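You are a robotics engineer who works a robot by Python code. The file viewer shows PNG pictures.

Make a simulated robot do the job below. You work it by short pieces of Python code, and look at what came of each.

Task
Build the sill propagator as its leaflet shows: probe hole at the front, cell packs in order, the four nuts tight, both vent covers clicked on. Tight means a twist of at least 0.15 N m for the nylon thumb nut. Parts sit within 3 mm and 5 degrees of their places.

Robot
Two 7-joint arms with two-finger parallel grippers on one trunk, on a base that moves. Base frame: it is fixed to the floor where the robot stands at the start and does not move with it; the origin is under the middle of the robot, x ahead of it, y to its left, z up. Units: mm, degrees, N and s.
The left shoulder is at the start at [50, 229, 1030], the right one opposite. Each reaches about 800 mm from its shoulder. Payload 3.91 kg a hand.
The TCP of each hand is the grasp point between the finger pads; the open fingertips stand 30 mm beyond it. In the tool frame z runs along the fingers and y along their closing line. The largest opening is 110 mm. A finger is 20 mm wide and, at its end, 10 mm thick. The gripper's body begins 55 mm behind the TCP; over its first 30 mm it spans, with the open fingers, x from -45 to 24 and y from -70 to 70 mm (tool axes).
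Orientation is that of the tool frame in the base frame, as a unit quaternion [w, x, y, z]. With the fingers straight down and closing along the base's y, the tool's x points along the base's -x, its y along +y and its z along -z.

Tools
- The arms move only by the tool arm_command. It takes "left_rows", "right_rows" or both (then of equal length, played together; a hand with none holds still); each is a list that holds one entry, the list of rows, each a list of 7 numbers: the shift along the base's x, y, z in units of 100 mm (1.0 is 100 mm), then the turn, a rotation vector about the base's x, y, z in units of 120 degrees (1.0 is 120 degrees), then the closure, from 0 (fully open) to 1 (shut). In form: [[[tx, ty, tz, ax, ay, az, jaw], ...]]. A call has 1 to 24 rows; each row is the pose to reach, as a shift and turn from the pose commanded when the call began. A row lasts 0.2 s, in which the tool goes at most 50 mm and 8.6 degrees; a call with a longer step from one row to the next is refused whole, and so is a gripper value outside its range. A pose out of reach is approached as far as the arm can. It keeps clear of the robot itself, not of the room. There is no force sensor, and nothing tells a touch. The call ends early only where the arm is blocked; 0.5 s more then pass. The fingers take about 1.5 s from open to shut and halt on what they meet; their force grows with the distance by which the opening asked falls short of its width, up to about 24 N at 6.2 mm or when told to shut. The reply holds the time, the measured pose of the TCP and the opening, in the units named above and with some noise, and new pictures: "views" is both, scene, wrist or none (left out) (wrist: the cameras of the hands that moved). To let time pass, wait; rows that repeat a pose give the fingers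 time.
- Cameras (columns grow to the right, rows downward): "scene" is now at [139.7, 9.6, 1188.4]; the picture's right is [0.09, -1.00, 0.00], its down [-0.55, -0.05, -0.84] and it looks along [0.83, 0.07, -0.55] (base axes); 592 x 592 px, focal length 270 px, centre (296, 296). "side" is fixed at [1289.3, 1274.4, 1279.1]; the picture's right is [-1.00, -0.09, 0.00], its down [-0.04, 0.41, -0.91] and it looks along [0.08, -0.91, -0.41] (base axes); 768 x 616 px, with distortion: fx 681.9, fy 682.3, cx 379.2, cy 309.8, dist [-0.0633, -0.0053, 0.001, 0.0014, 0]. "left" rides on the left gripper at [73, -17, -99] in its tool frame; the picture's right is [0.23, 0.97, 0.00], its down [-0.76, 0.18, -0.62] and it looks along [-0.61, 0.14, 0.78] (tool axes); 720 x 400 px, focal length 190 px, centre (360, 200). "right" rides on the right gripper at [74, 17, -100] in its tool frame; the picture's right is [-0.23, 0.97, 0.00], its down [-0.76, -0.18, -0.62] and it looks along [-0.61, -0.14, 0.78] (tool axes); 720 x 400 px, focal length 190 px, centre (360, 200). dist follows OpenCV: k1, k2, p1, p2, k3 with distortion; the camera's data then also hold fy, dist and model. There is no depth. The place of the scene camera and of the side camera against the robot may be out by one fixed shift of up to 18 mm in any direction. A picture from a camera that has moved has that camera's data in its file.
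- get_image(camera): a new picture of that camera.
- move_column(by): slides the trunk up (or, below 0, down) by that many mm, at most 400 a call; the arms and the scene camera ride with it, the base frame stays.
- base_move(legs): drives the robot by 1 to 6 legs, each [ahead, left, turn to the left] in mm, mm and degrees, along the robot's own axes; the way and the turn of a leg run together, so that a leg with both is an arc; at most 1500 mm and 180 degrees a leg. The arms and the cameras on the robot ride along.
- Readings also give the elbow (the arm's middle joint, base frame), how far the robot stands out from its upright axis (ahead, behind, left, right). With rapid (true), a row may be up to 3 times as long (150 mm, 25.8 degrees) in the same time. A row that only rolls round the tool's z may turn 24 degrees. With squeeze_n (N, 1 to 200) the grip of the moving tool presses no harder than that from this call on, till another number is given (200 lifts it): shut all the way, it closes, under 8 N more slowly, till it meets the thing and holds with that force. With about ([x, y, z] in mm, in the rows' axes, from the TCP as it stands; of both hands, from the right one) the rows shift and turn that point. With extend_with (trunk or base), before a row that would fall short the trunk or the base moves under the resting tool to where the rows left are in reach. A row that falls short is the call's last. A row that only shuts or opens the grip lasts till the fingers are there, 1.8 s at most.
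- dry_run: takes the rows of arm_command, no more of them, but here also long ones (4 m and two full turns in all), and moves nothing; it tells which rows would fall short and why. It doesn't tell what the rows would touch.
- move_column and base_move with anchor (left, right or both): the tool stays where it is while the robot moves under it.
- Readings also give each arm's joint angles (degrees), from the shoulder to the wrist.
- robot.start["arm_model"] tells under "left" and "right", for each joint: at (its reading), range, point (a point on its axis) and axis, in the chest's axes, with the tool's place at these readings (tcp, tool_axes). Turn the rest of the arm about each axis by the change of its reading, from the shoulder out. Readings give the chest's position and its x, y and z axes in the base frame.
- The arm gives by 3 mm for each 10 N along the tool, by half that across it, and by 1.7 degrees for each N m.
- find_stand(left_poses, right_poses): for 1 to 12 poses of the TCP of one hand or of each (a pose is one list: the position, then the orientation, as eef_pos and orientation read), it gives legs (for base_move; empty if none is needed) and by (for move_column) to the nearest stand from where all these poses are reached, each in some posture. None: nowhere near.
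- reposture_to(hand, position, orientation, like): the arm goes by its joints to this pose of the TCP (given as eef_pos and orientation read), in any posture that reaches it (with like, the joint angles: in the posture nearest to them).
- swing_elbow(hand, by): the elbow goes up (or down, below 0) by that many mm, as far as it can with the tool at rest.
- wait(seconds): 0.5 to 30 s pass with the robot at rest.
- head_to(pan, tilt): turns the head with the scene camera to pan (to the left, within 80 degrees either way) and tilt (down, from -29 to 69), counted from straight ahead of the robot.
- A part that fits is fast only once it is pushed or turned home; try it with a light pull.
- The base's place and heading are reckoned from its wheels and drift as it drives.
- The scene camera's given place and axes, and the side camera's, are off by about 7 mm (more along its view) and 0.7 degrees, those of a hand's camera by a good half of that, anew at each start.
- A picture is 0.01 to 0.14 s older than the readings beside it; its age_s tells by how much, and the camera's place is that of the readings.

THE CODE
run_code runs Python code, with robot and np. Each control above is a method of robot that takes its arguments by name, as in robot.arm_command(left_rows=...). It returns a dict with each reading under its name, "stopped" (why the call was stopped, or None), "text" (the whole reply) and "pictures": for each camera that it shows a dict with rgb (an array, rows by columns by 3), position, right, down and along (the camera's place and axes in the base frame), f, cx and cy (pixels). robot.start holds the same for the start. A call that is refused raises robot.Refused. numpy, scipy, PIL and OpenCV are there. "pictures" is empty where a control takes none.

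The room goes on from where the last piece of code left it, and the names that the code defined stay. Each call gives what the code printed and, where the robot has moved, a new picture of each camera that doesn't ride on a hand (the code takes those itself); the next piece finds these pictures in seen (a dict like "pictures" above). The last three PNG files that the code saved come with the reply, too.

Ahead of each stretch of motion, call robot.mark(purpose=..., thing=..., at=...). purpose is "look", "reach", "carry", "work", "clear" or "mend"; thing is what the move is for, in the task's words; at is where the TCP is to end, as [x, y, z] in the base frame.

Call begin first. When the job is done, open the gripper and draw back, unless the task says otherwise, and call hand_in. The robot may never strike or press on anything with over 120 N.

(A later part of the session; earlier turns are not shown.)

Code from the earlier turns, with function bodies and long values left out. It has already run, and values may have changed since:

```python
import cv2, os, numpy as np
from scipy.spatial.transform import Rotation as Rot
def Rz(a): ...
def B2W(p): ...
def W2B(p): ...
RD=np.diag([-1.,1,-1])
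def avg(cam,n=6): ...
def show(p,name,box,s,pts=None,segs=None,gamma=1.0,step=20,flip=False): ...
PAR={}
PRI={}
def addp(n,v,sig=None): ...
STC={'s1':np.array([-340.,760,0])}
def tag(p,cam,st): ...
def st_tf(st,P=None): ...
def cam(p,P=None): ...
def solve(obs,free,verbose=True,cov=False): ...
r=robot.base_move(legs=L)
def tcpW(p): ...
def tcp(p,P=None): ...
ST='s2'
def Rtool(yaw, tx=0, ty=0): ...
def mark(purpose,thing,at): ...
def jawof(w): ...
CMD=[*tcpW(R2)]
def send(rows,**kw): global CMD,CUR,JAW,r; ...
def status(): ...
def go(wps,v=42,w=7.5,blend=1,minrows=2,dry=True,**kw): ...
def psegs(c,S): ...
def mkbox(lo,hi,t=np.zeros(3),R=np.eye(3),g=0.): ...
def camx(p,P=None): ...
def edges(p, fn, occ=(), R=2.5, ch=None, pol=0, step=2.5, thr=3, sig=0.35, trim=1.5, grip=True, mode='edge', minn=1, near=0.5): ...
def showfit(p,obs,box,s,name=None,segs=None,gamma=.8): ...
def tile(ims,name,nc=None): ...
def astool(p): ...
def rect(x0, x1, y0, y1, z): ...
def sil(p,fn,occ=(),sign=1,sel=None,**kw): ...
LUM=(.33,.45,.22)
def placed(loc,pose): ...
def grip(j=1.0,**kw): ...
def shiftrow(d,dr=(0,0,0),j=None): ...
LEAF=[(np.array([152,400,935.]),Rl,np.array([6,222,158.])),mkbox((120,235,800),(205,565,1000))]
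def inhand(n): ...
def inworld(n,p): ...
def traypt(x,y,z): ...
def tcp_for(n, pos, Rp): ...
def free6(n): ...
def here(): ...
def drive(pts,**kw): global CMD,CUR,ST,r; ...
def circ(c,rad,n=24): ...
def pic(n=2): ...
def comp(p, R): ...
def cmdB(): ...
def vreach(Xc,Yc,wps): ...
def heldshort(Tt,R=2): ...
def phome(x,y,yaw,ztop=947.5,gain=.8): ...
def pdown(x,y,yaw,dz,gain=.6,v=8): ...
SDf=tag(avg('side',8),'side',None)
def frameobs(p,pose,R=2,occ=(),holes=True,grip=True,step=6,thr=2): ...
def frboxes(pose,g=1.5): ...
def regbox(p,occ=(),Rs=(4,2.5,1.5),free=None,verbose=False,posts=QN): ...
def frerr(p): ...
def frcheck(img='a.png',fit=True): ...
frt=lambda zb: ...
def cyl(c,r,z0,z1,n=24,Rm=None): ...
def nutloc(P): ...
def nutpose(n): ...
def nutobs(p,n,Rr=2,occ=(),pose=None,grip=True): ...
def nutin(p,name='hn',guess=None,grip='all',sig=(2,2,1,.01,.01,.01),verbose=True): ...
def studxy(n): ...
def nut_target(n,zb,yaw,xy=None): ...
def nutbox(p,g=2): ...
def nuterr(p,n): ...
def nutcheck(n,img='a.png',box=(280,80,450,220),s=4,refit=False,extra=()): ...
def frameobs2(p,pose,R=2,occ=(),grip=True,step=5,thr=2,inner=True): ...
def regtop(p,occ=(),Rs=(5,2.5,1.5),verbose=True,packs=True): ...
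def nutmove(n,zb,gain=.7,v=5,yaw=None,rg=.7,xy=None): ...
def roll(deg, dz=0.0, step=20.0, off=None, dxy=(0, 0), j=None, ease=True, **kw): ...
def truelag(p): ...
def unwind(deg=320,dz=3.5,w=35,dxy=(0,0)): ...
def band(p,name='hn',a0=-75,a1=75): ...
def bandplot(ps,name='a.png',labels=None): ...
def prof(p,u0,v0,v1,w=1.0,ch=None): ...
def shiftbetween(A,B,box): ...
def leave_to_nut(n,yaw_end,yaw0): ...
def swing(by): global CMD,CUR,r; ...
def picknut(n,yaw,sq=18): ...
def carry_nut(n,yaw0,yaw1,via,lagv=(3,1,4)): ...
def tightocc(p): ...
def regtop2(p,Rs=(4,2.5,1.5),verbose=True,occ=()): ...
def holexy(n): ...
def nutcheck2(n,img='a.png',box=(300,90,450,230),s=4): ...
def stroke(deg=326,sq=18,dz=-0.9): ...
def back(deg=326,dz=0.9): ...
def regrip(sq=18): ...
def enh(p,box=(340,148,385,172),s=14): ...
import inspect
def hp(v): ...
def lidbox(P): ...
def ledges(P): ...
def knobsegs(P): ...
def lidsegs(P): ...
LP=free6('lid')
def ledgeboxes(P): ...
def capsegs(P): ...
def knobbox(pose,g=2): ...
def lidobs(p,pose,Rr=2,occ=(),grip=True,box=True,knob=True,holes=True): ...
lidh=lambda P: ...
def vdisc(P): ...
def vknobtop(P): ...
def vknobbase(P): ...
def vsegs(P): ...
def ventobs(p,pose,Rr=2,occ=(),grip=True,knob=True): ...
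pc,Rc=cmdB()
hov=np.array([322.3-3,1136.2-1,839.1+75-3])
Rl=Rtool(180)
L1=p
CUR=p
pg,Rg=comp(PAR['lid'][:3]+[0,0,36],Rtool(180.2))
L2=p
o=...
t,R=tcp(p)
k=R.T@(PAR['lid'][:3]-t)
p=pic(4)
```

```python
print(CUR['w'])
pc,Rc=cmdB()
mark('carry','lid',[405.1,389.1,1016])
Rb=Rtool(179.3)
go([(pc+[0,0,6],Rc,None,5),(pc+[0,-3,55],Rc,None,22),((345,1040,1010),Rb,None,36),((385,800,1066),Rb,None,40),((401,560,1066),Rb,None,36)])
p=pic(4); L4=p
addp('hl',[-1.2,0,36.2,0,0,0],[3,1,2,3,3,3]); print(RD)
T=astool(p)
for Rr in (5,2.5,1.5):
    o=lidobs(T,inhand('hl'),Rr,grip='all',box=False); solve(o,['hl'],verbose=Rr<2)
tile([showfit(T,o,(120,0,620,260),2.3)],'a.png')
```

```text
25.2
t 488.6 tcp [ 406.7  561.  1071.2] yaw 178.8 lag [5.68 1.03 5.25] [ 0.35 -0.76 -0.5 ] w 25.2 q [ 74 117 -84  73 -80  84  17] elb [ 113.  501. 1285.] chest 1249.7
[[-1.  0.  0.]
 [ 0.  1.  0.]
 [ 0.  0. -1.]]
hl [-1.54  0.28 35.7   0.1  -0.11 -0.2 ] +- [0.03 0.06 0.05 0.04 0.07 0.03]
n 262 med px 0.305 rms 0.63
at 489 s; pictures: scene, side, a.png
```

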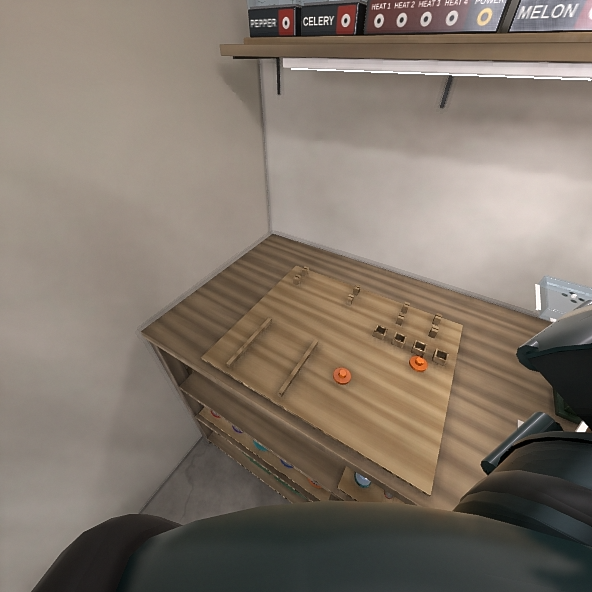

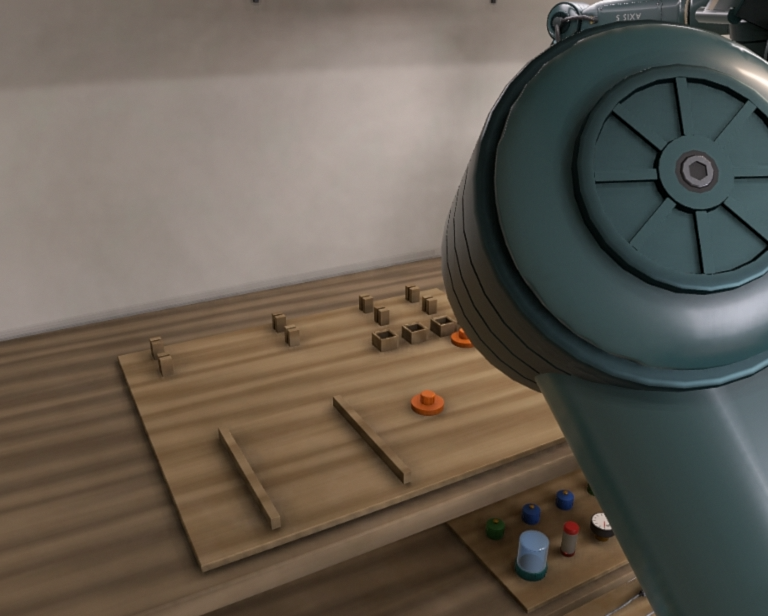

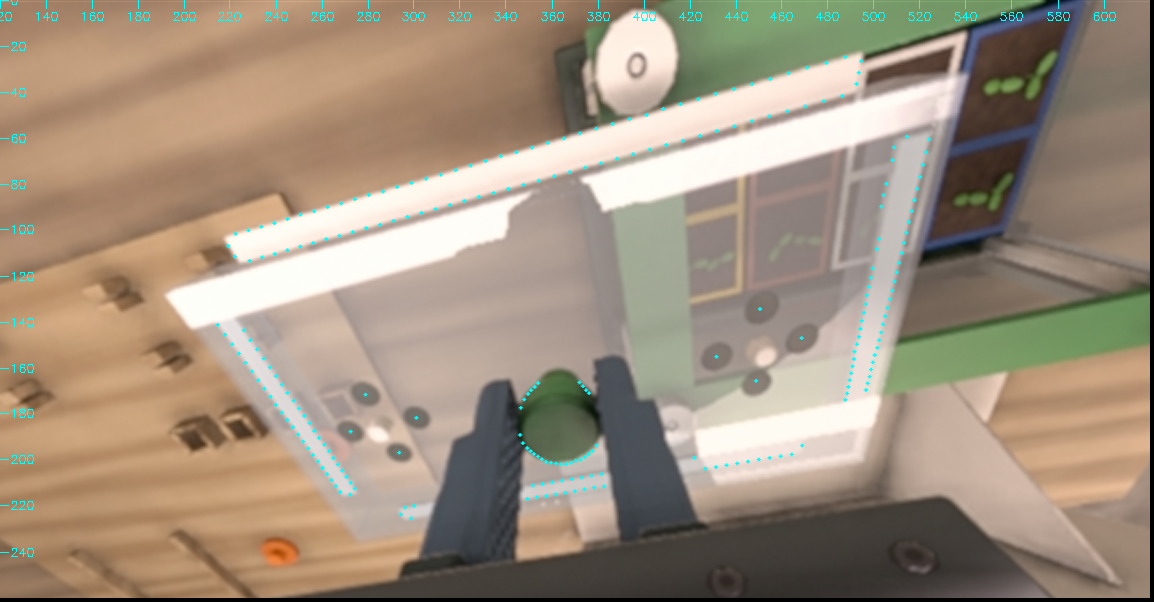

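```python
x,y,h=here(); print(x,y,h)
print(vreach(x,690,[((405,389,1016),Rtool(178.8))]))
p=drive([(x,690,None)]); L5=p
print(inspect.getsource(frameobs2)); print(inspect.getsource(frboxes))
def lidocc(p,g=2):
    t,R=inworld('hl',p)(PAR); return [mkbox(*b,t,R,g) for b in ledgeboxes(PAR)]
tile([show(p,None,(100,0,700,300),2,gamma=.85,segs=psegs(cam(p),np.concatenate([placed(lambda P:rect(-90,90,-140,140,0),free6('frB'))(PAR),placed(lambda P:rect(-60,60,-110,110,0),free6('frB'))(PAR)])))],'a.png')
```

```text
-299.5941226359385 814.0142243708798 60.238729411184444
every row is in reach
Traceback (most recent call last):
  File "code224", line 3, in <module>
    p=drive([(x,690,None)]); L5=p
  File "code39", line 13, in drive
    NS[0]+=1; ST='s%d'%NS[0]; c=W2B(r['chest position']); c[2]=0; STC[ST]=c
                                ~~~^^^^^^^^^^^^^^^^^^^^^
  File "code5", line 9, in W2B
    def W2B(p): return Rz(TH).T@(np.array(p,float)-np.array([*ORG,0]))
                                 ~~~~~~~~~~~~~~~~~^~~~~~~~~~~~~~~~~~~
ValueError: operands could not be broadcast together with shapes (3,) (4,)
at 490 s; pictures: scene, side
```

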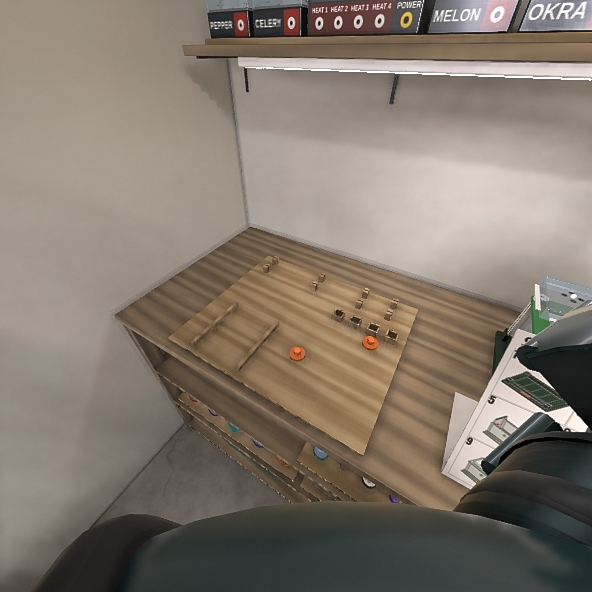

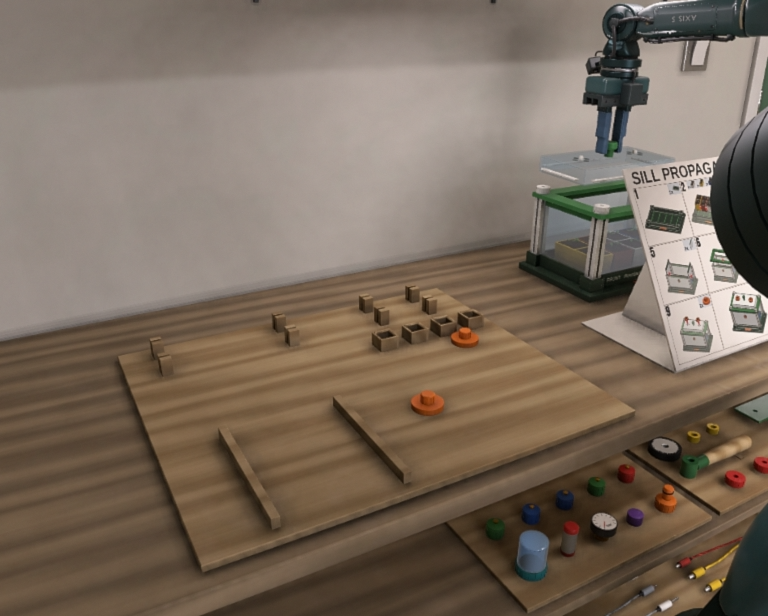

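```python
ORG=np.array([395.,125.]); ORANGE=(1,-.7,-.3)
exec(inspect.getsource(ventobs).replace('ch=ORG,','ch=ORANGE,'))
t0,R0=tcpW(CUR); dl=R0.T@(CMD[0]-t0); dR=R0.T@CMD[1]; A0,b0=st_tf('s11')
print(r['stopped'])
c=W2B(r['chest position']); c[2]=0; STC[ST]=c
d=A0@B2W(c)+b0-c; addp(ST,[d[0],d[1],PAR['s11'][2]],[8,8,1])
p=pic(4); t1,R1_=tcpW(p); CMD=[t1+R1_@dl,R1_@dR]; print(here()); status(); L5=p
def lidocc(p,g=2):
    t,R=inworld('hl',p)(PAR); return [mkbox(*b,t,R,g) for b in ledgeboxes(PAR)]
FRS=lambda P:placed(lambda P:np.concatenate([rect(-90,90,-140,140,0),rect(-60,60,-110,110,0)]),free6('frB'))(P)
tile([show(p,None,(100,0,700,300),2,gamma=.85,segs=psegs(cam(p),FRS(PAR)))],'a.png')
```

```text
None
(np.float64(-299.67845950571564), np.float64(686.7336960592312), 60.324859301532044)
t 490.2 tcp [ 407.3  435.4 1070.2] yaw 178.89 lag [5.69 1.03 5.24] [ 0.35 -0.76 -0.5 ] w 25.2 q [ 74 117 -84  73 -80  84  17] elb [ 111.  371. 1287.] chest 1249.8
at 490 s; pictures: a.png
```

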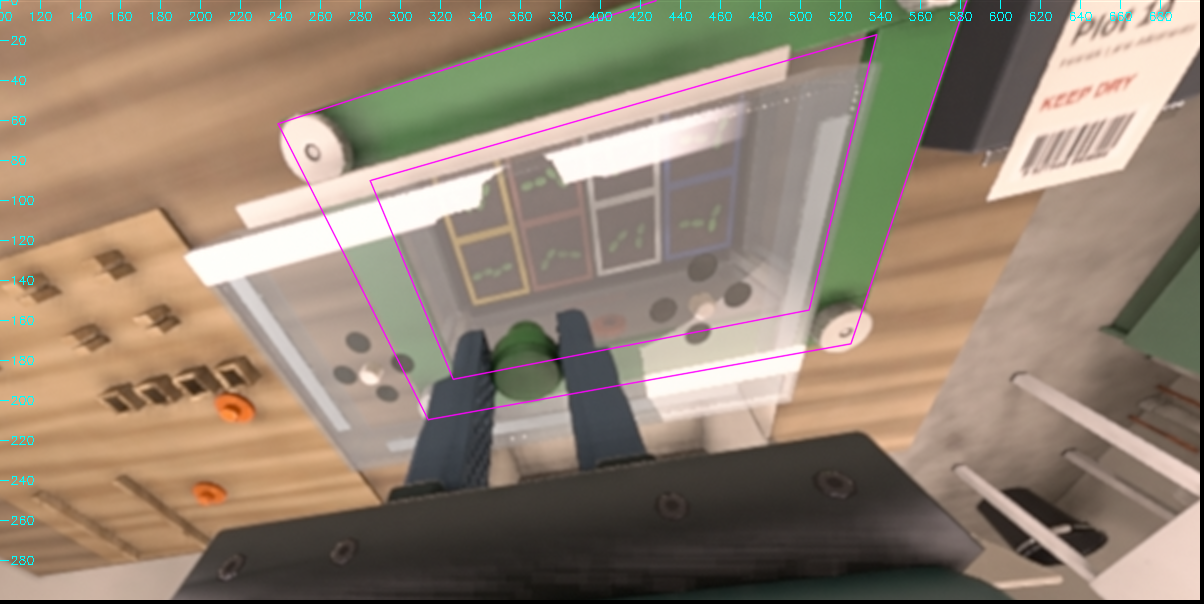

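```python
print(PAR['frB'],PAR['fd'])
def nutboxes(g=1.5):
    return [mkbox([-13,-13,0],[13,13,13],traypt(sx*75,sy*125,0)*[1,1,0]+[0,0,957.8],np.eye(3),g) for sx in (-1,1) for sy in (-1,1)]
def lidedgeocc(pose,g=2):
    t,R=pose(PAR); d=PAR['lidd']
    return [mkbox(*b,t,R,g) for b in ledgeboxes(PAR)]+[knobbox(pose)]
def reglid(p,free,Rs=(5,2.5,1.5),verbose=True):
    for Rr in Rs:
        o=frameobs2(p,free6('frB'),Rr,lidedgeocc(inworld('hl',p))+nutboxes(),step=4,thr=1.5)
        solve(o,free,verbose=verbose and Rr==Rs[-1])
    return o
PRI[ST]=(PAR[ST].copy(),np.array([8,8,1.]))
o=reglid(p,[ST,p['jit']])
tile([showfit(p,o,(180,0,620,240),2.7)],'a.png')
t,R=inworld('hl',p)(PAR); print(t,np.degrees(Rot.from_matrix(R).as_rotvec()))
```

```text
[405.1 389.1 957.8   0.    0.   -1.1] [ 89.7 139.6  60.  110.    7.5]
s12 [ 2.03 -0.88  0.23] +- [1.43 2.39 0.15]
j201 [ 0.    0.04 -0.11  0.32  0.11 -0.01] +- [1.19 1.19 0.23 0.14 0.1  0.14]
n 119 med px 0.173 rms 0.493
[ 405.2  434.7 1034.4] [ -0.7  -0.9 178.4]
at 490 s; pictures: a.png
```

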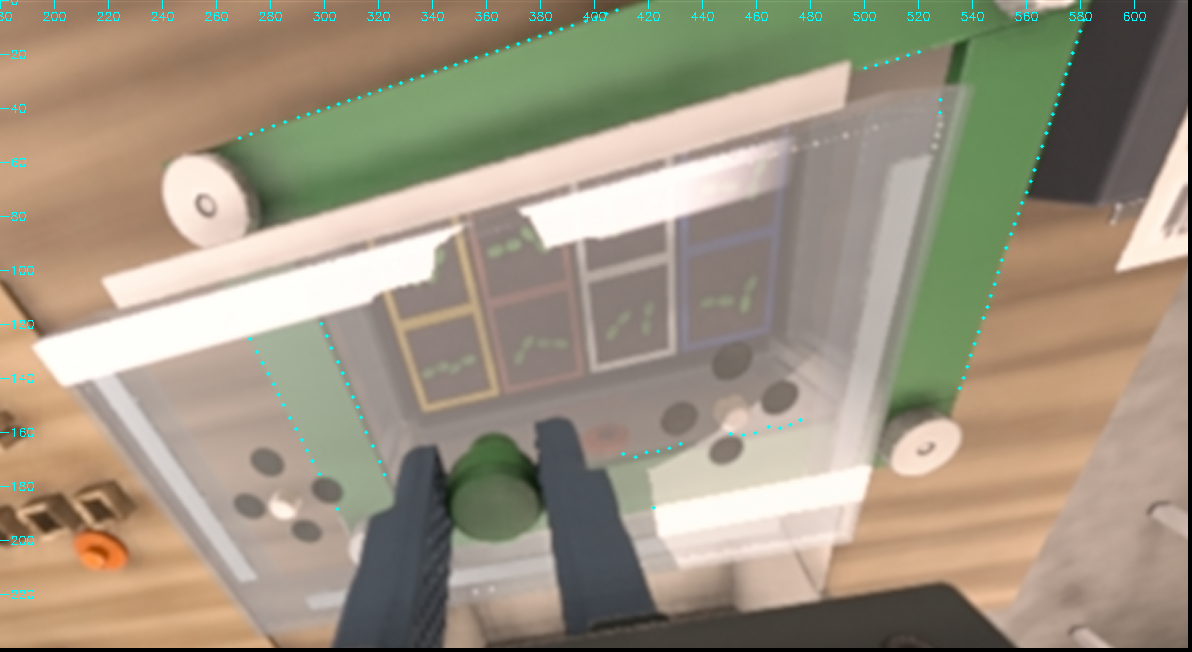

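```python
FC=PAR['frB'][:3].copy(); RF=Rz(180+PAR['frB'][5])
def lidcmd(h):   # h: lid bottom above the frame's top
    pt,Rt=tcp_for('hl',FC+[0,0,h+PAR['lidd'][2]],RF); return comp(pt,Rt)
def liderr(p):
    t,R=inworld('hl',p)(PAR); b=t+R@[0,0,-PAR['lidd'][2]]; e=np.degrees(Rot.from_matrix(R@RF.T).as_rotvec())
    print('lid bottom - opening',(b-FC).round(2),'rot',e.round(2)); return b-FC,e
def lidcheck(img='a.png'):
    p=pic(4); T=astool(p); PRI['hl']=(PAR['hl'].copy(),np.array([1,.5,1,1,1,1]))
    for Rr in (3,1.5):
        oh=lidobs(T,inhand('hl'),Rr,grip='all',box=False); solve(oh,['hl'],verbose=Rr<2)
    o=reglid(p,[p['jit']],Rs=(4,2.5,1.5)); liderr(p); truelag(p)
    im=show(p,None,(130,0,630,250),2.4,gamma=.8,pts=[(q['uv'],(0,255,255)) for q in o]+[(q['uv'],(255,0,0)) for q in oh]); tile([im],img); return p
pg,Rg=lidcmd(5); print(pg)
go([(pg+[0,3,32],Rg,None,22),(pg+[0,0,12],Rg,None,12),(pg,Rg,None,6)])
p=lidcheck()
```

```text
[ 400.9  388.2 1021.9]
t 492.5 tcp [ 407.3  390.9 1026.3] yaw 179.11 lag [6.41 2.64 4.42] [ 0.42 -0.72 -0.46] w 25.2 q [ 76 117 -94  66 -77  77   8] elb [ 112.  373. 1277.] chest 1249.8
hl [-1.52  0.42 35.55  0.11 -0.02 -0.19] +- [0.03 0.06 0.05 0.04 0.07 0.03]
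n 268 med px 0.315 rms 0.561
j202 [-0.01  1.49  0.23  0.07  0.22 -0.01] +- [0.2  0.4  0.1  0.08 0.06 0.03]
n 162 med px 0.119 rms 0.213
lid bottom - opening [0.6 2.7 4.7] rot [-0.2  0.1  0.1]
true lag [6.4 4.1 4.7] [ 0.5 -0.5 -0.5]
at 493 s; pictures: scene, side, a.png
```

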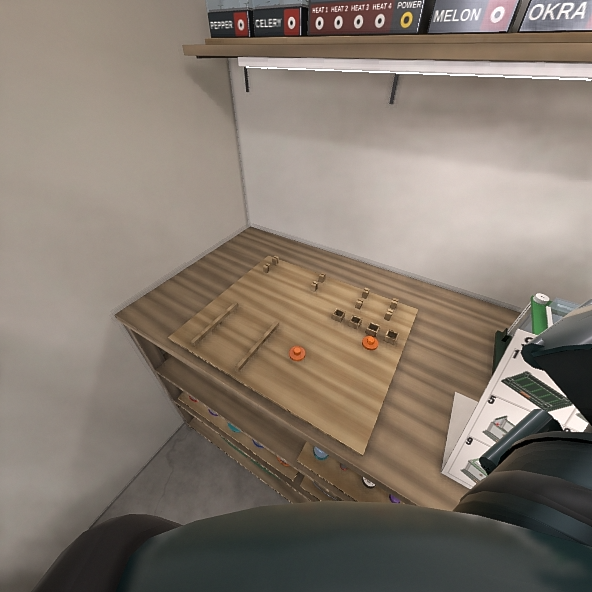

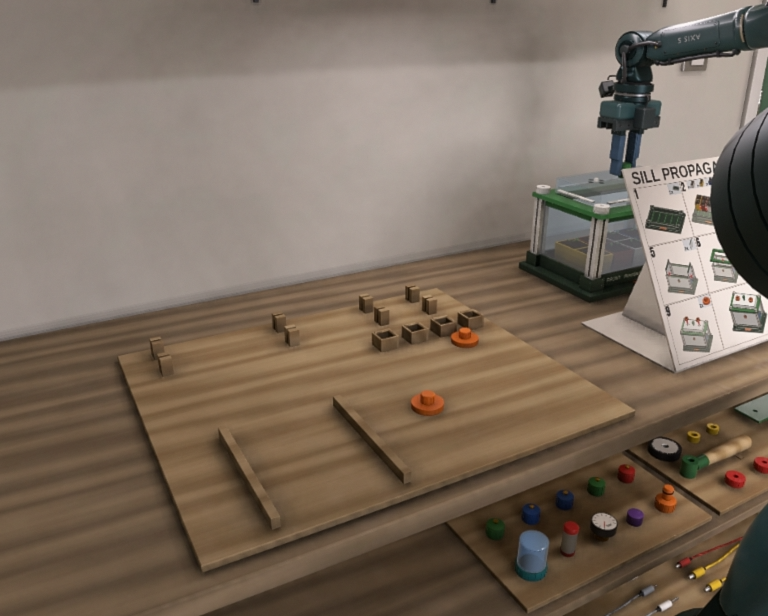

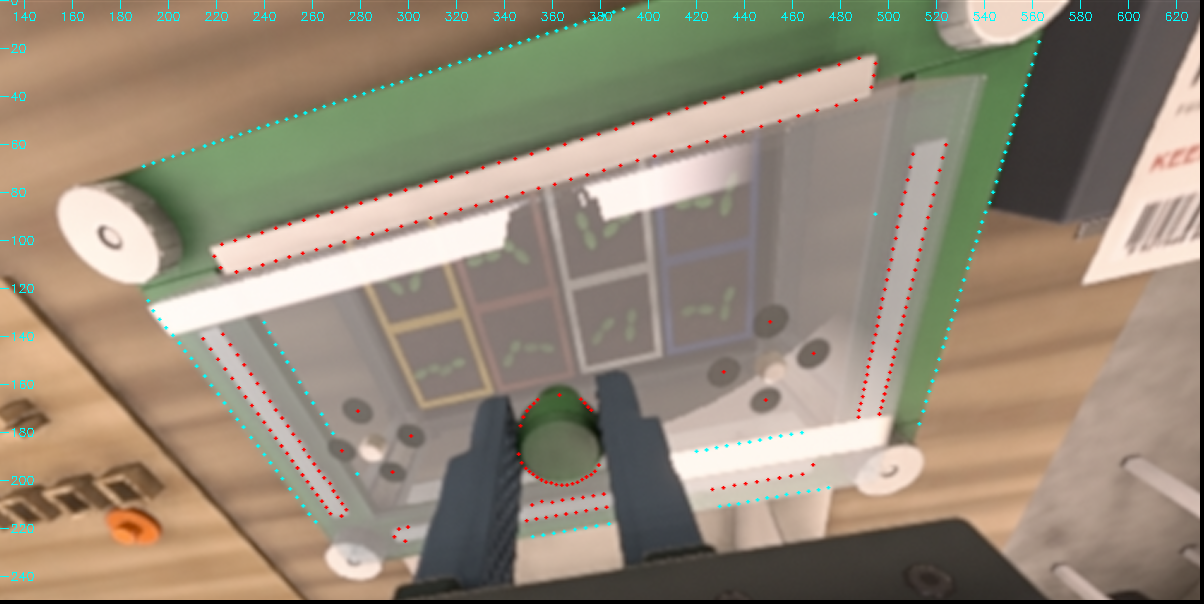

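```python
pc,Rc=cmdB()
d=np.array([-.5,-2.3,0])
go([(pc+d+[0,0,-.8],Rc,None,1.5),(pc+d+[0,0,-2],Rc,None,1.0),(pc+d+[0,0,-8.5],Rc,None,2.5)])
p=lidcheck()
```

```text
t 494.1 tcp [ 406.3  386.7 1019.1] yaw 179.12 lag [5.9  0.76 5.66] [ 0.44 -0.77 -0.44] w 25.2 q [ 76 117 -96  65 -77  76   8] elb [ 111.  375. 1277.] chest 1249.8
hl [-1.53  0.4  35.57  0.11 -0.17 -0.2 ] +- [0.03 0.06 0.05 0.04 0.07 0.03]
n 269 med px 0.333 rms 0.57
j203 [-0.06  2.09  0.76  0.21  0.24 -0.08] +- [0.19 0.52 0.11 0.11 0.06 0.03]
n 132 med px 0.07 rms 0.138
lid bottom - opening [-0.5 -0.7 -2.1] rot [-0.   0.2 -0. ]
true lag [5.8 2.9 6.4] [ 0.6 -0.5 -0.5]
at 494 s; pictures: scene, side, a.png
```

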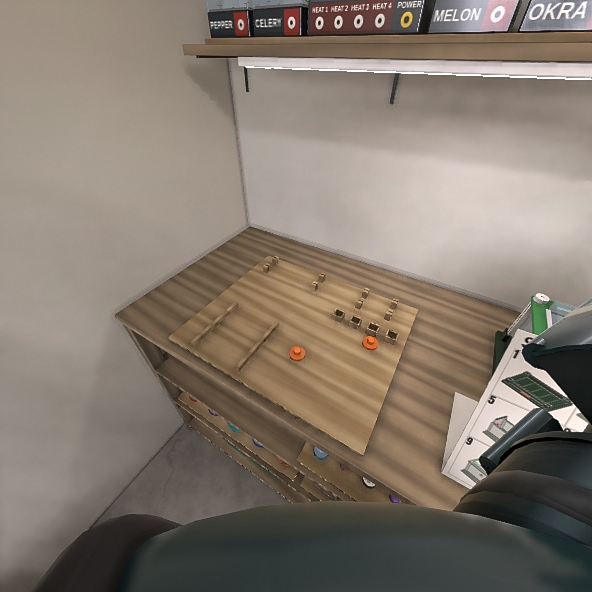

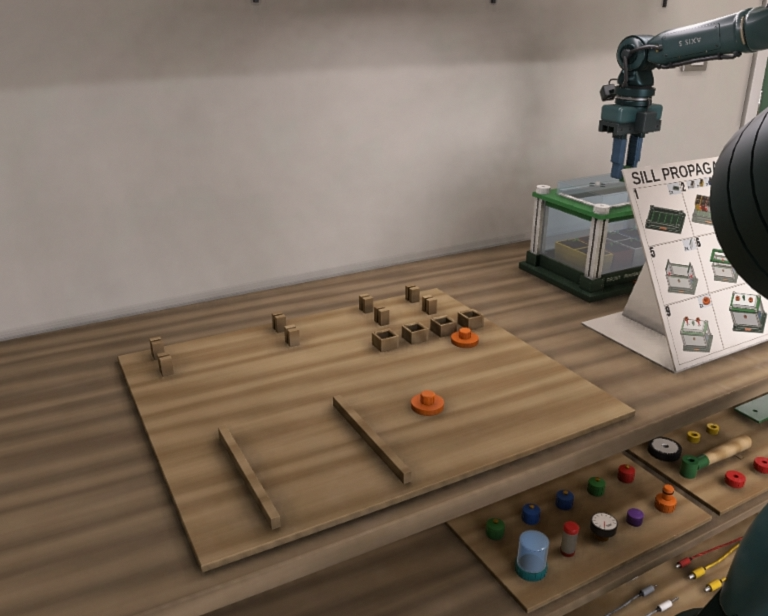

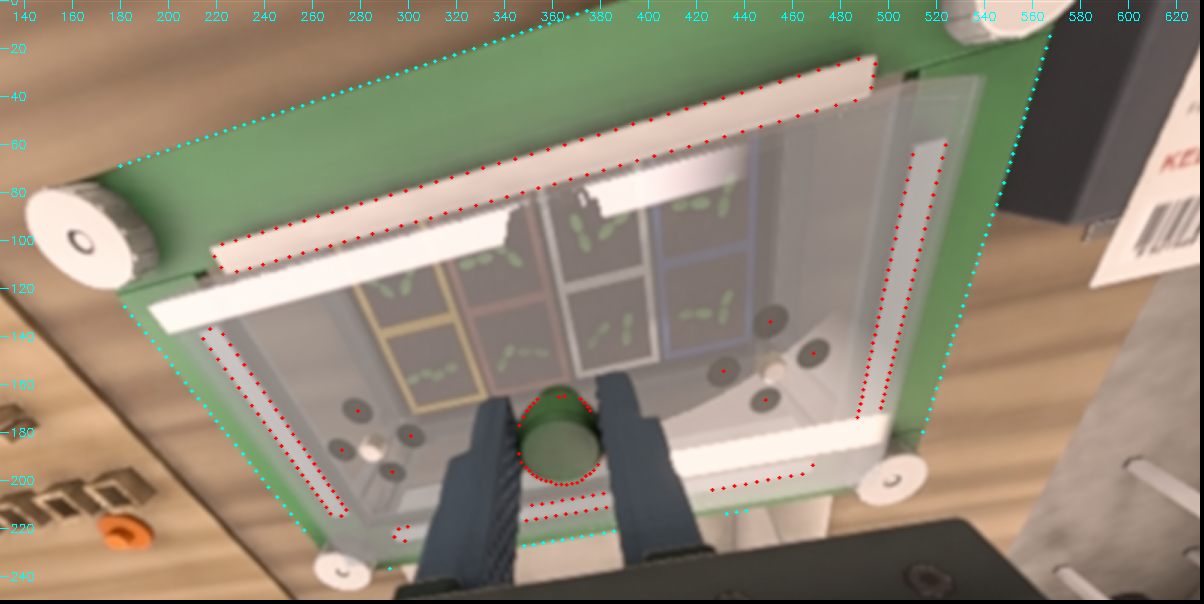

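```python
pc,Rc=cmdB()
go([(pc+[.3,.3,-7],Rc,None,2.5)])
p=lidcheck()
```

```text
t 495.1 tcp [ 406.2  387.4 1018.4] yaw 179.1 lag [ 5.55  1.12 12.04] [ 0.77 -0.78 -0.46] w 25.2 q [ 76 116 -96  65 -76  76   7] elb [ 114.  374. 1275.] chest 1249.0
hl [-1.72  0.35 35.64 -0.1  -0.64 -0.21] +- [0.03 0.06 0.05 0.04 0.07 0.03]
n 267 med px 0.331 rms 0.635
j204 [ 0.17  1.77 -1.33  0.15  0.19 -0.07] +- [0.22 0.59 0.11 0.12 0.08 0.03]
n 123 med px 0.072 rms 0.129
lid bottom - opening [-0.7  0.1 -4.9] rot [ 0.5  0.6 -0. ]
true lag [ 5.7  2.9 10.7] [ 0.9 -0.6 -0.5]
at 495 s; pictures: scene, side, a.png
```

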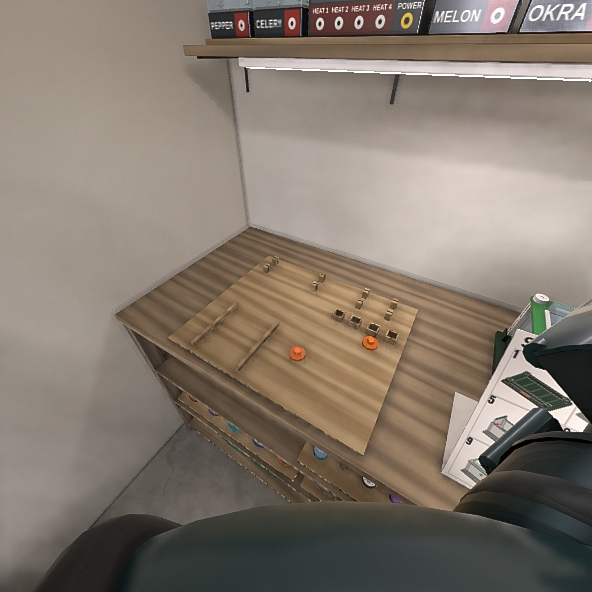

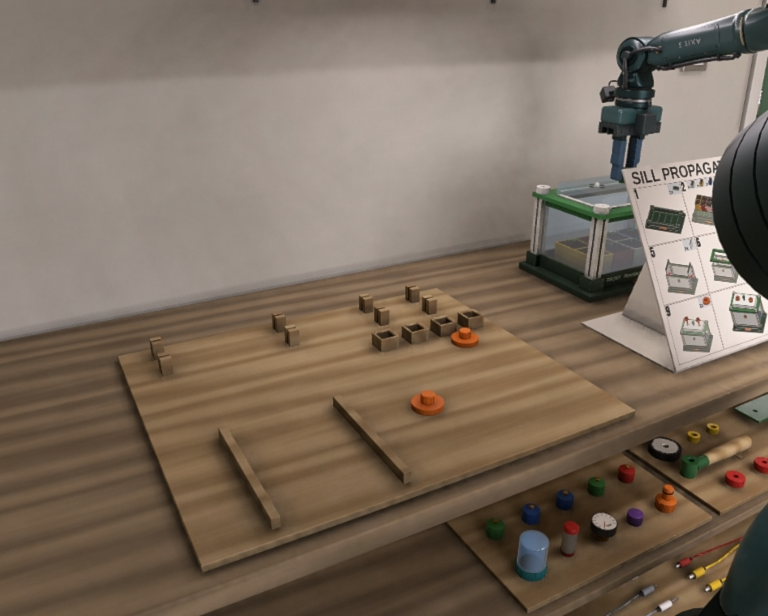

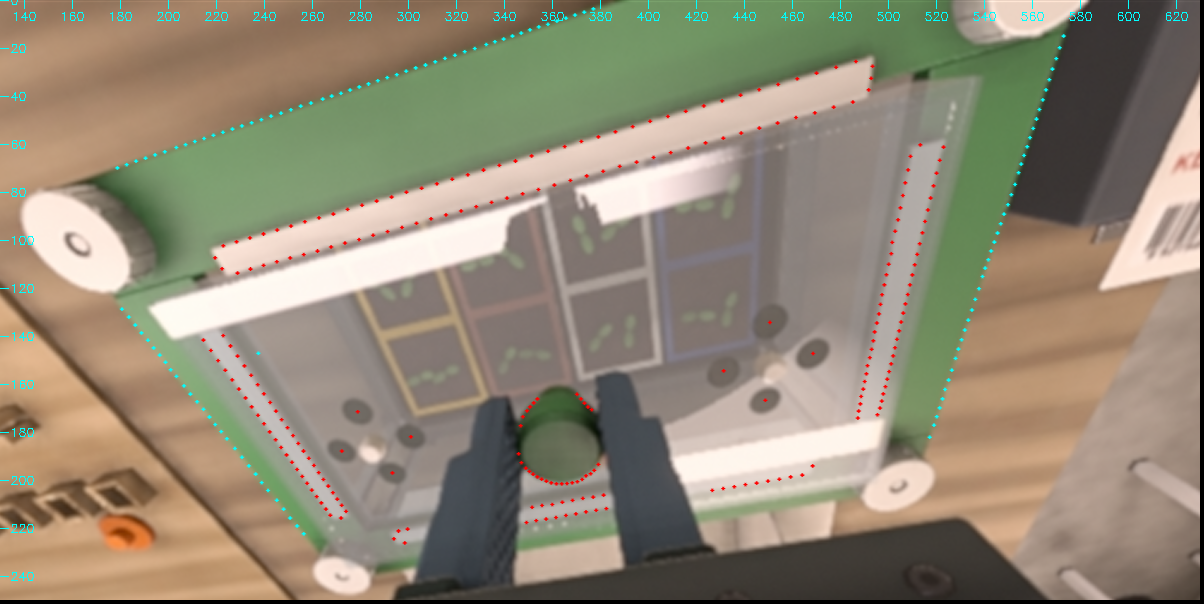

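```python
pc,Rc=cmdB()
mark('clear','lid',[405,395,1075])
send([shiftrow([0,0,3]),shiftrow([0,0,4],j=jawof(34)),shiftrow([0,0,4],j=jawof(38)),shiftrow([0,0,8],j=jawof(38)),shiftrow([0,0,32],j=jawof(38)),shiftrow([0,3,56],j=jawof(38)),shiftrow([0,8,66],j=jawof(38))])
p=pic(6); L6=p
addp('lidB',np.r_[FC+[0,0,23.5],0,0,PAR['frB'][5]],[3,3,3,3,3,3])
for Rr in (4,2.5,1.5):
    ol=lidobs(p,free6('lidB'),Rr,box=False); of=frameobs2(p,free6('frB'),Rr,lidedgeocc(free6('lidB'))+nutboxes(),step=4,thr=1.5,inner=False)
    solve(ol+of,[p['jit'],'lidB'],verbose=Rr<2)
tile([showfit(p,ol+of,(190,10,540,240),3.4)],'a.png')
```

```text
t 497.5 tcp [ 407.6  393.5 1078.5] yaw 179.07 lag [ 6.88 -0.71  6.08] [ 0.53 -0.78 -0.49] w 37.6 q [ 72 118 -83  66 -79  85   9] elb [ 104.  372. 1292.] chest 1247.2
j205 [-0.05  1.87  0.1   0.16  0.34 -0.05] +- [0.35 0.57 0.16 0.11 0.09 0.04]
lidB [404.43 389.81 982.47   0.23   0.89  -1.19] +- [0.08 0.23 0.13 0.12 0.14 0.05]
n 351 med px 0.168 rms 0.256
at 498 s; pictures: scene, side, a.png
```

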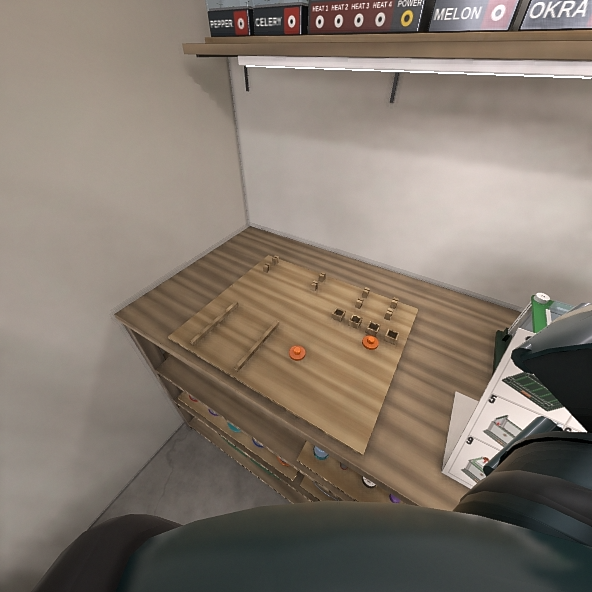

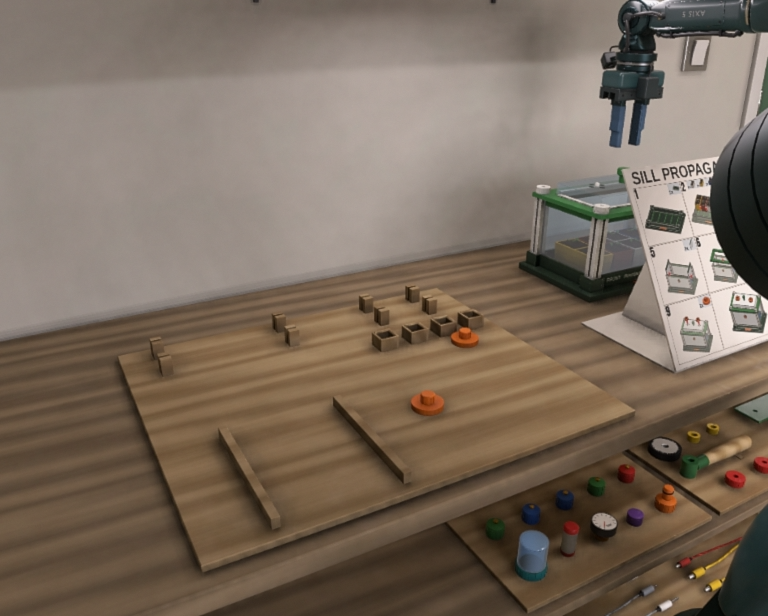

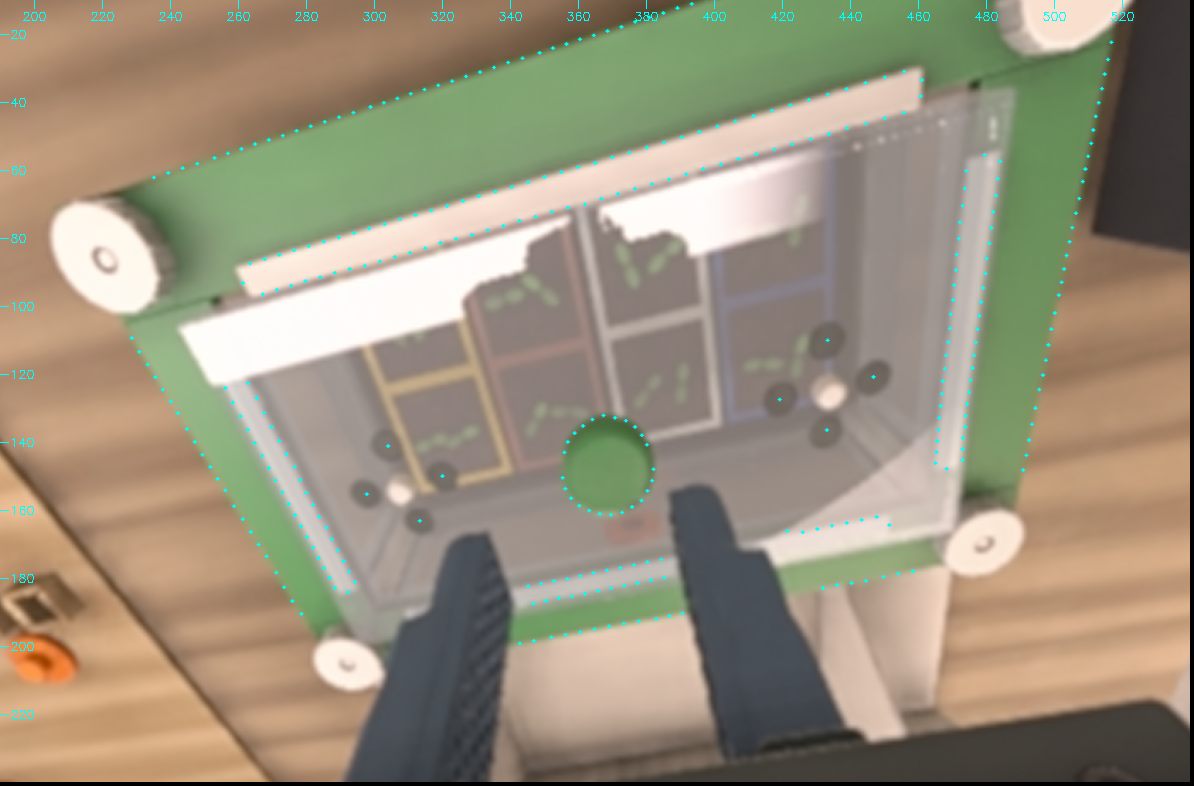

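```python
S7=avg('side',16); tag(S7,'side',SDf['st']); S7['jit']='jS7'; addp('jS7',np.zeros(6),[3,3,3,.3,.3,.3])
occL=[]
for Rr in (3,2,1.5):
    of=[q for q in frameobs2(S7,free6('frB'),Rr,nutboxes()+[LEAF] if not isinstance(LEAF,list) else nutboxes()+LEAF,step=2.5,thr=1.5,inner=False)]
    solve(of,['jS7'],verbose=Rr<2)
S=placed(lidsegs,free6('lidB'))(PAR)
tile([show(S7,None,(520,155,650,235),9,gamma=.8),showfit(S7,of,(520,155,650,235),9,segs=np.concatenate([S,FRS(PAR)]))],'a.png',1)
```

```text
jS7 [ 2.38 -0.97  2.45  0.07  0.03 -0.06] +- [2.54 2.79 2.12 0.15 0.12 0.12]
n 46 med px 0.105 rms 0.125
at 498 s; pictures: a.png
```

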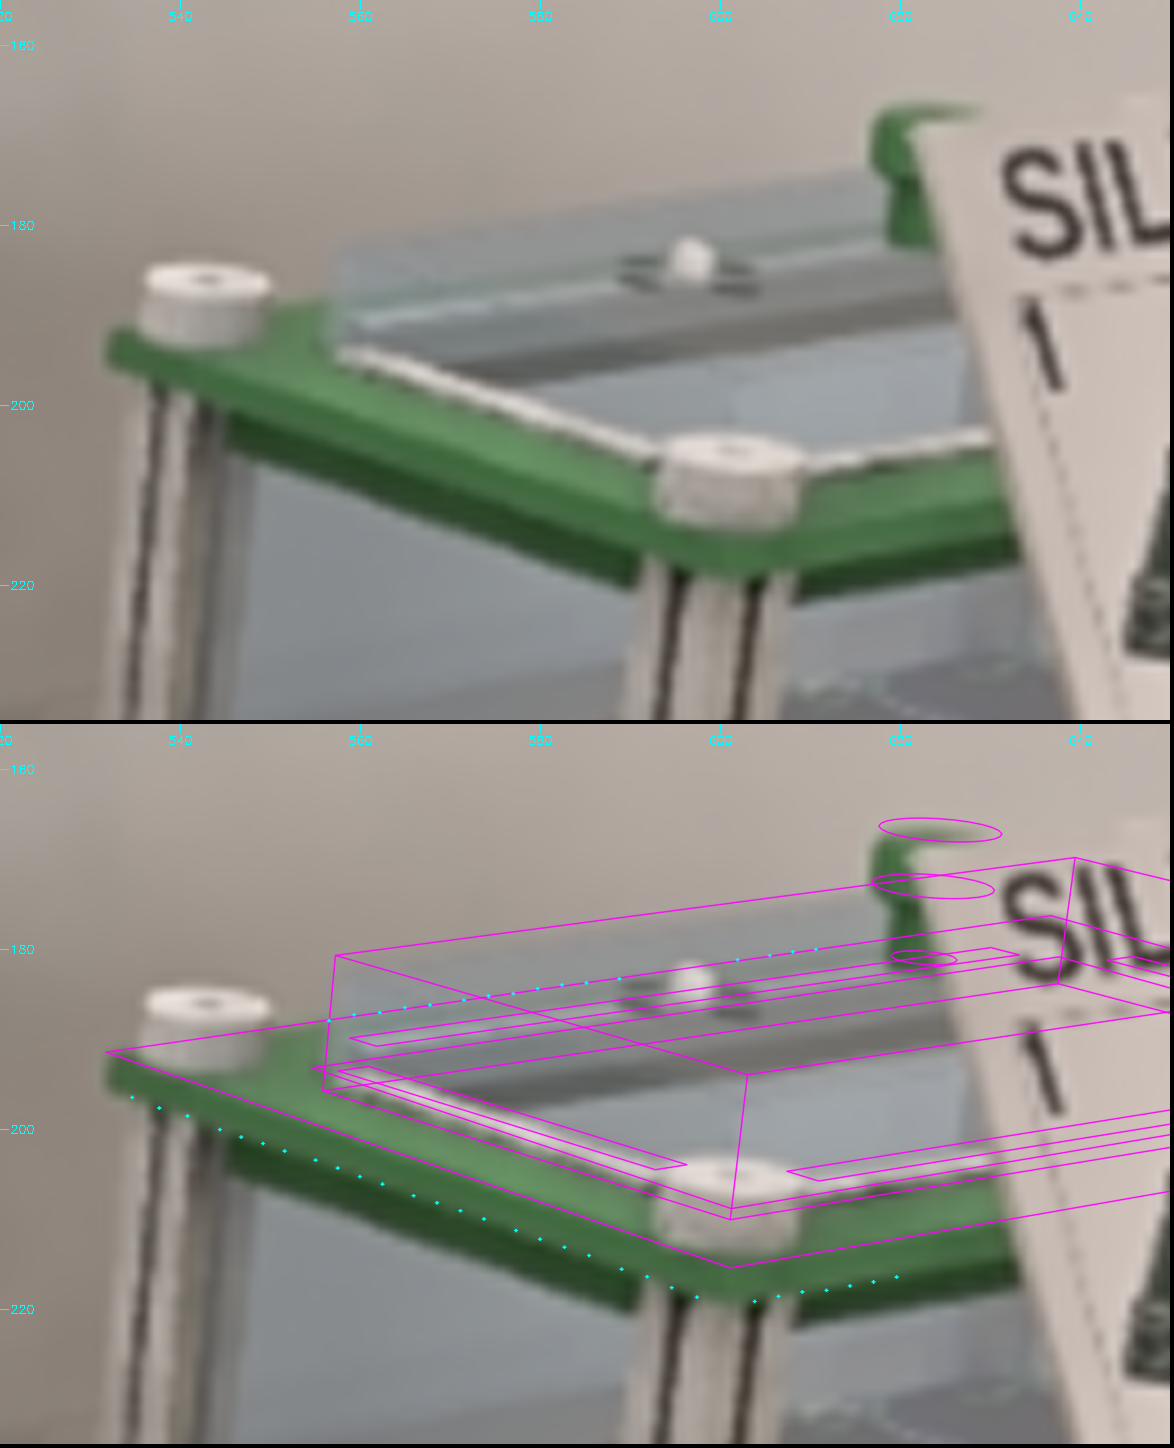

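```python
ol=lidobs(L6,free6('lidB'),1.5,box=False)+frameobs2(L6,free6('frB'),1.5,lidedgeocc(free6('lidB'))+nutboxes(),step=4,thr=1.5,inner=False)
LB=[LEAF] if not isinstance(LEAF,list) else LEAF
for Rr in (2,1.5):
    os_=frameobs2(S7,free6('frB'),Rr,nutboxes()+LB,step=2.5,thr=1.5,inner=False)+lidobs(S7,free6('lidB'),Rr,occ=nutboxes()+LB,box=False,knob=False,holes=False)
    solve(ol+os_,[L6['jit'],'jS7','lidB','fd'],verbose=Rr<2)
# vent model: origin at the centre of the disc's top face
addp('vd',[20.9,6,8.7,11.4],[.3,1,.3,.5])
PAR['v1'][2]=816.1; PAR['v2'][2]=815.5
for n in ('v1','v2'): PRI[n]=(PAR[n].copy(),np.array([3,3,1,.01,.01,.01]))
vtop=lambda P:circ((0,0,0),P['vd'][0],32)
vbot=lambda P:circ((0,0,-P['vd'][1]),P['vd'][0],32)
vknobtop=lambda P:circ((0,0,P['vd'][3]),P['vd'][2],20)
vknobbase=lambda P:circ((0,0,0),P['vd'][2],20)
vsegs=lambda P:np.concatenate([vtop(P),vbot(P),vknobtop(P),vknobbase(P)])
def ventbox(pose,g=1.5):
    t,R=pose(PAR); d=PAR['vd']; return [mkbox([-d[0],-d[0],-d[1]],[d[0],d[0],0],t,R,g),mkbox([-d[2],-d[2],0],[d[2],d[2],d[3]],t,R,g)]
def ventobs(p,pose,Rr=2,occ=(),grip=True,knob=True,ch=ORANGE):
    t,R=pose(PAR); d=PAR['vd']; KB=[mkbox([-d[2]]*2+[0],[d[2]]*2+[d[3]],t,R,.5)]
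    o=sil(p,placed(vtop,pose),list(occ)+KB,R=Rr,ch=ch,step=2,thr=2,sig=.35,trim=0,grip=grip)
    if knob:
        c=camx(p); v=R.T@(c['position']-t); v[2]=0; v/=np.linalg.norm(v)
        S=vknobtop(PAR); k=np.where(S.mean(1)[:,:2]@v[:2]>.3*d[2])[0]
        o+=edges(p,placed(lambda P:vknobtop(P)[k],pose),occ,R=Rr,ch=LUM,pol=0,step=2,thr=2,sig=.4,trim=0,grip=grip)
        o+=edges(p,placed(lambda P:vknobbase(P)[k],pose),occ,R=Rr,ch=LUM,pol=0,step=2,thr=2,sig=.4,trim=0,grip=grip)
    return o
v=PAR['v2'][:3]; hov=v+[-3,-1,31+30-3]; Rv=Rtool(180)
mark('reach','vent cover',v+[0,0,31])
go([((398,620,1072),Rv,jawof(36)),((345,770,1010),Rv,None),(hov+[3,-6,40],Rv,None,36),(hov,Rv,None,20)])
p=pic(4); V1=p
tile([show(p,None,(240,60,480,240),5,gamma=.85,segs=psegs(cam(p),placed(vsegs,free6('v2'))(PAR)))],'a.png')
```

```text
j205 [-1.47  2.32 -0.28  0.08  0.1  -0.03] +- [0.47 0.5  0.31 0.09 0.1  0.04]
jS7 [ 2.88 -0.72  3.08  0.02  0.13 -0.08] +- [2.69 2.83 2.27 0.13 0.11 0.12]
lidB [403.79 390.02 981.76   0.11   0.53  -1.16] +- [0.18 0.2  0.29 0.1  0.13 0.05]
fd [ 89.17 139.23  59.   109.     7.74] +- [0.17 0.2  1.   1.   0.44]
n 439 med px 0.161 rms 0.257
t 501.2 tcp [287.4 828.9 879.3] yaw 179.56 lag [ 8.2  -0.06  5.84] [ 0.59 -0.66 -0.44] w 36.9 q [  56   72  -81   91 -102   66   82] elb [ 221.  559. 1189.] chest 1252.8
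at 501 s; pictures: scene, side, a.png
```

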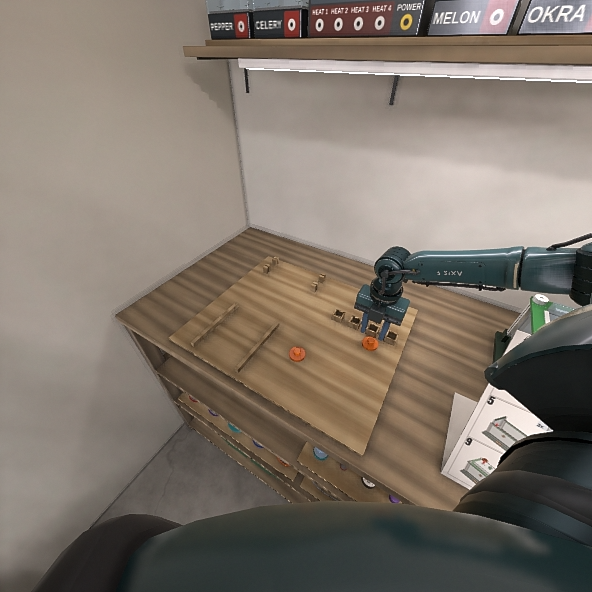

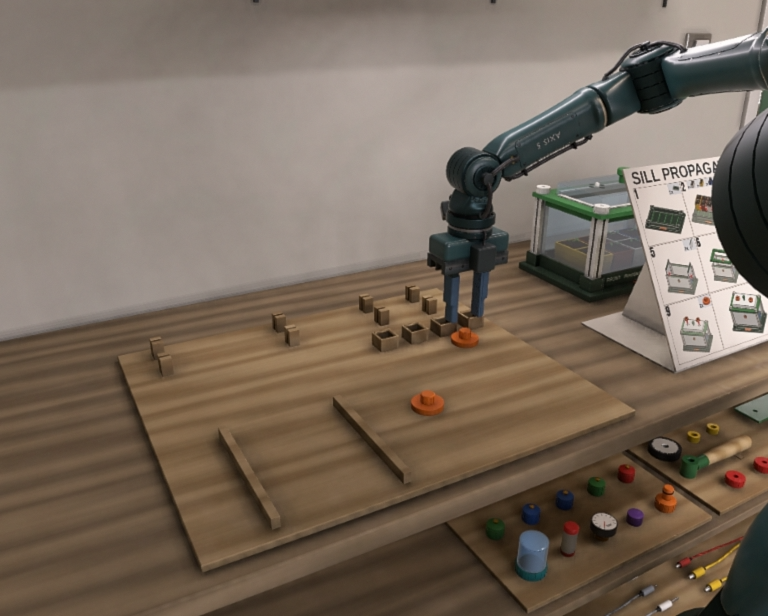

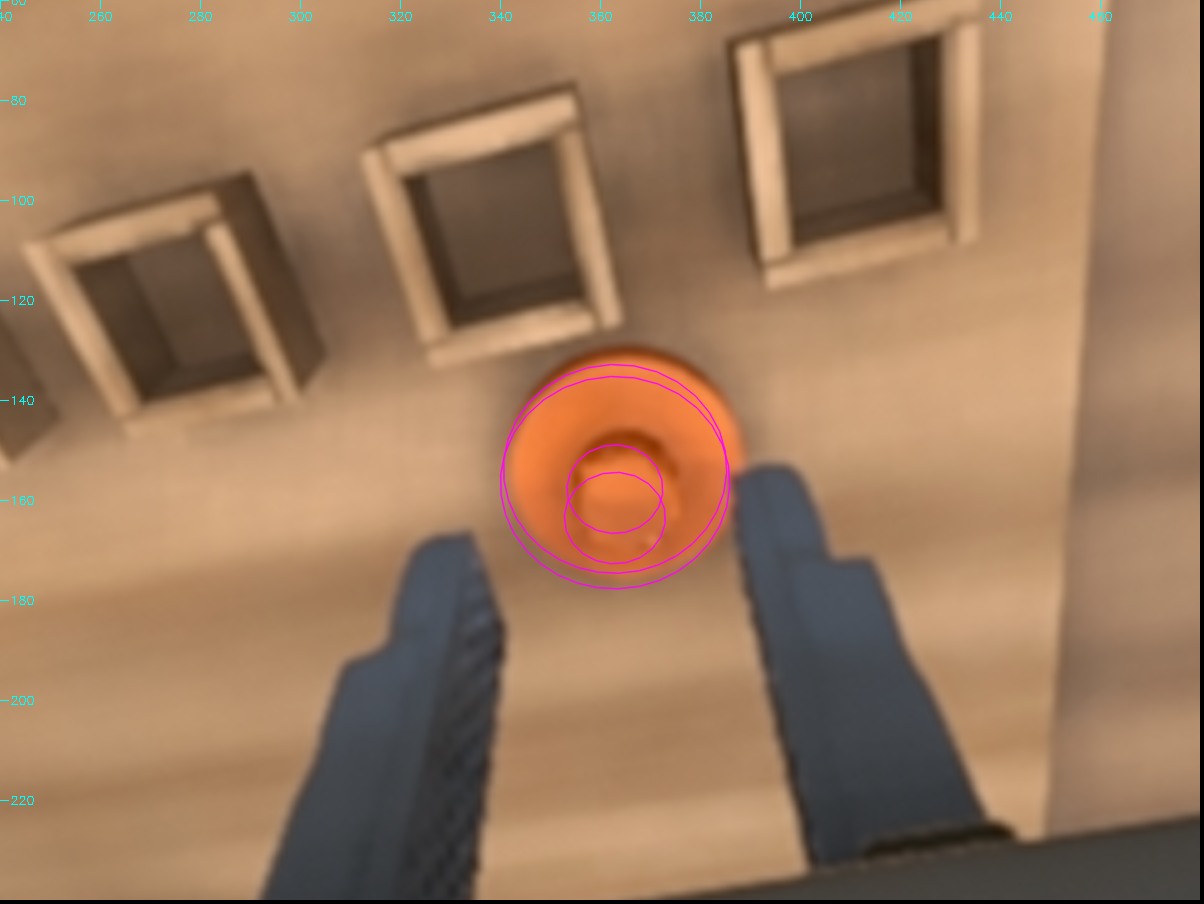

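```python
PAR['fd'][:]=[89.7,139.6,60,110,7.5]
PRI[p['jit']][1][:]=[5,5,1.5,.1,.1,.1]
for Rr in (6,3,1.5):
    o=ventobs(p,free6('v2'),Rr,knob=Rr<5); solve(o,[p['jit']],verbose=Rr<2)
t,R=tcp(p); print(t,'vent in tool',(R.T@(PAR['v2'][:3]-t)).round(2)); truelag(p)
tile([showfit(p,o,(320,115,410,190),10,segs=placed(vsegs,free6('v2'))(PAR))],'a.png')
```

```text
j206 [-4.    2.92 -3.04  0.01 -0.04 -0.  ] +- [0.29 0.31 0.38 0.1  0.1  0.1 ]
n 74 med px 0.119 rms 0.245
[283.4 831.8 876.3] vent in tool [-1.9  2.5 60.8]
true lag [4.2 2.9 2.8] [ 0.6 -0.7 -0.5]
at 501 s; pictures: a.png
```

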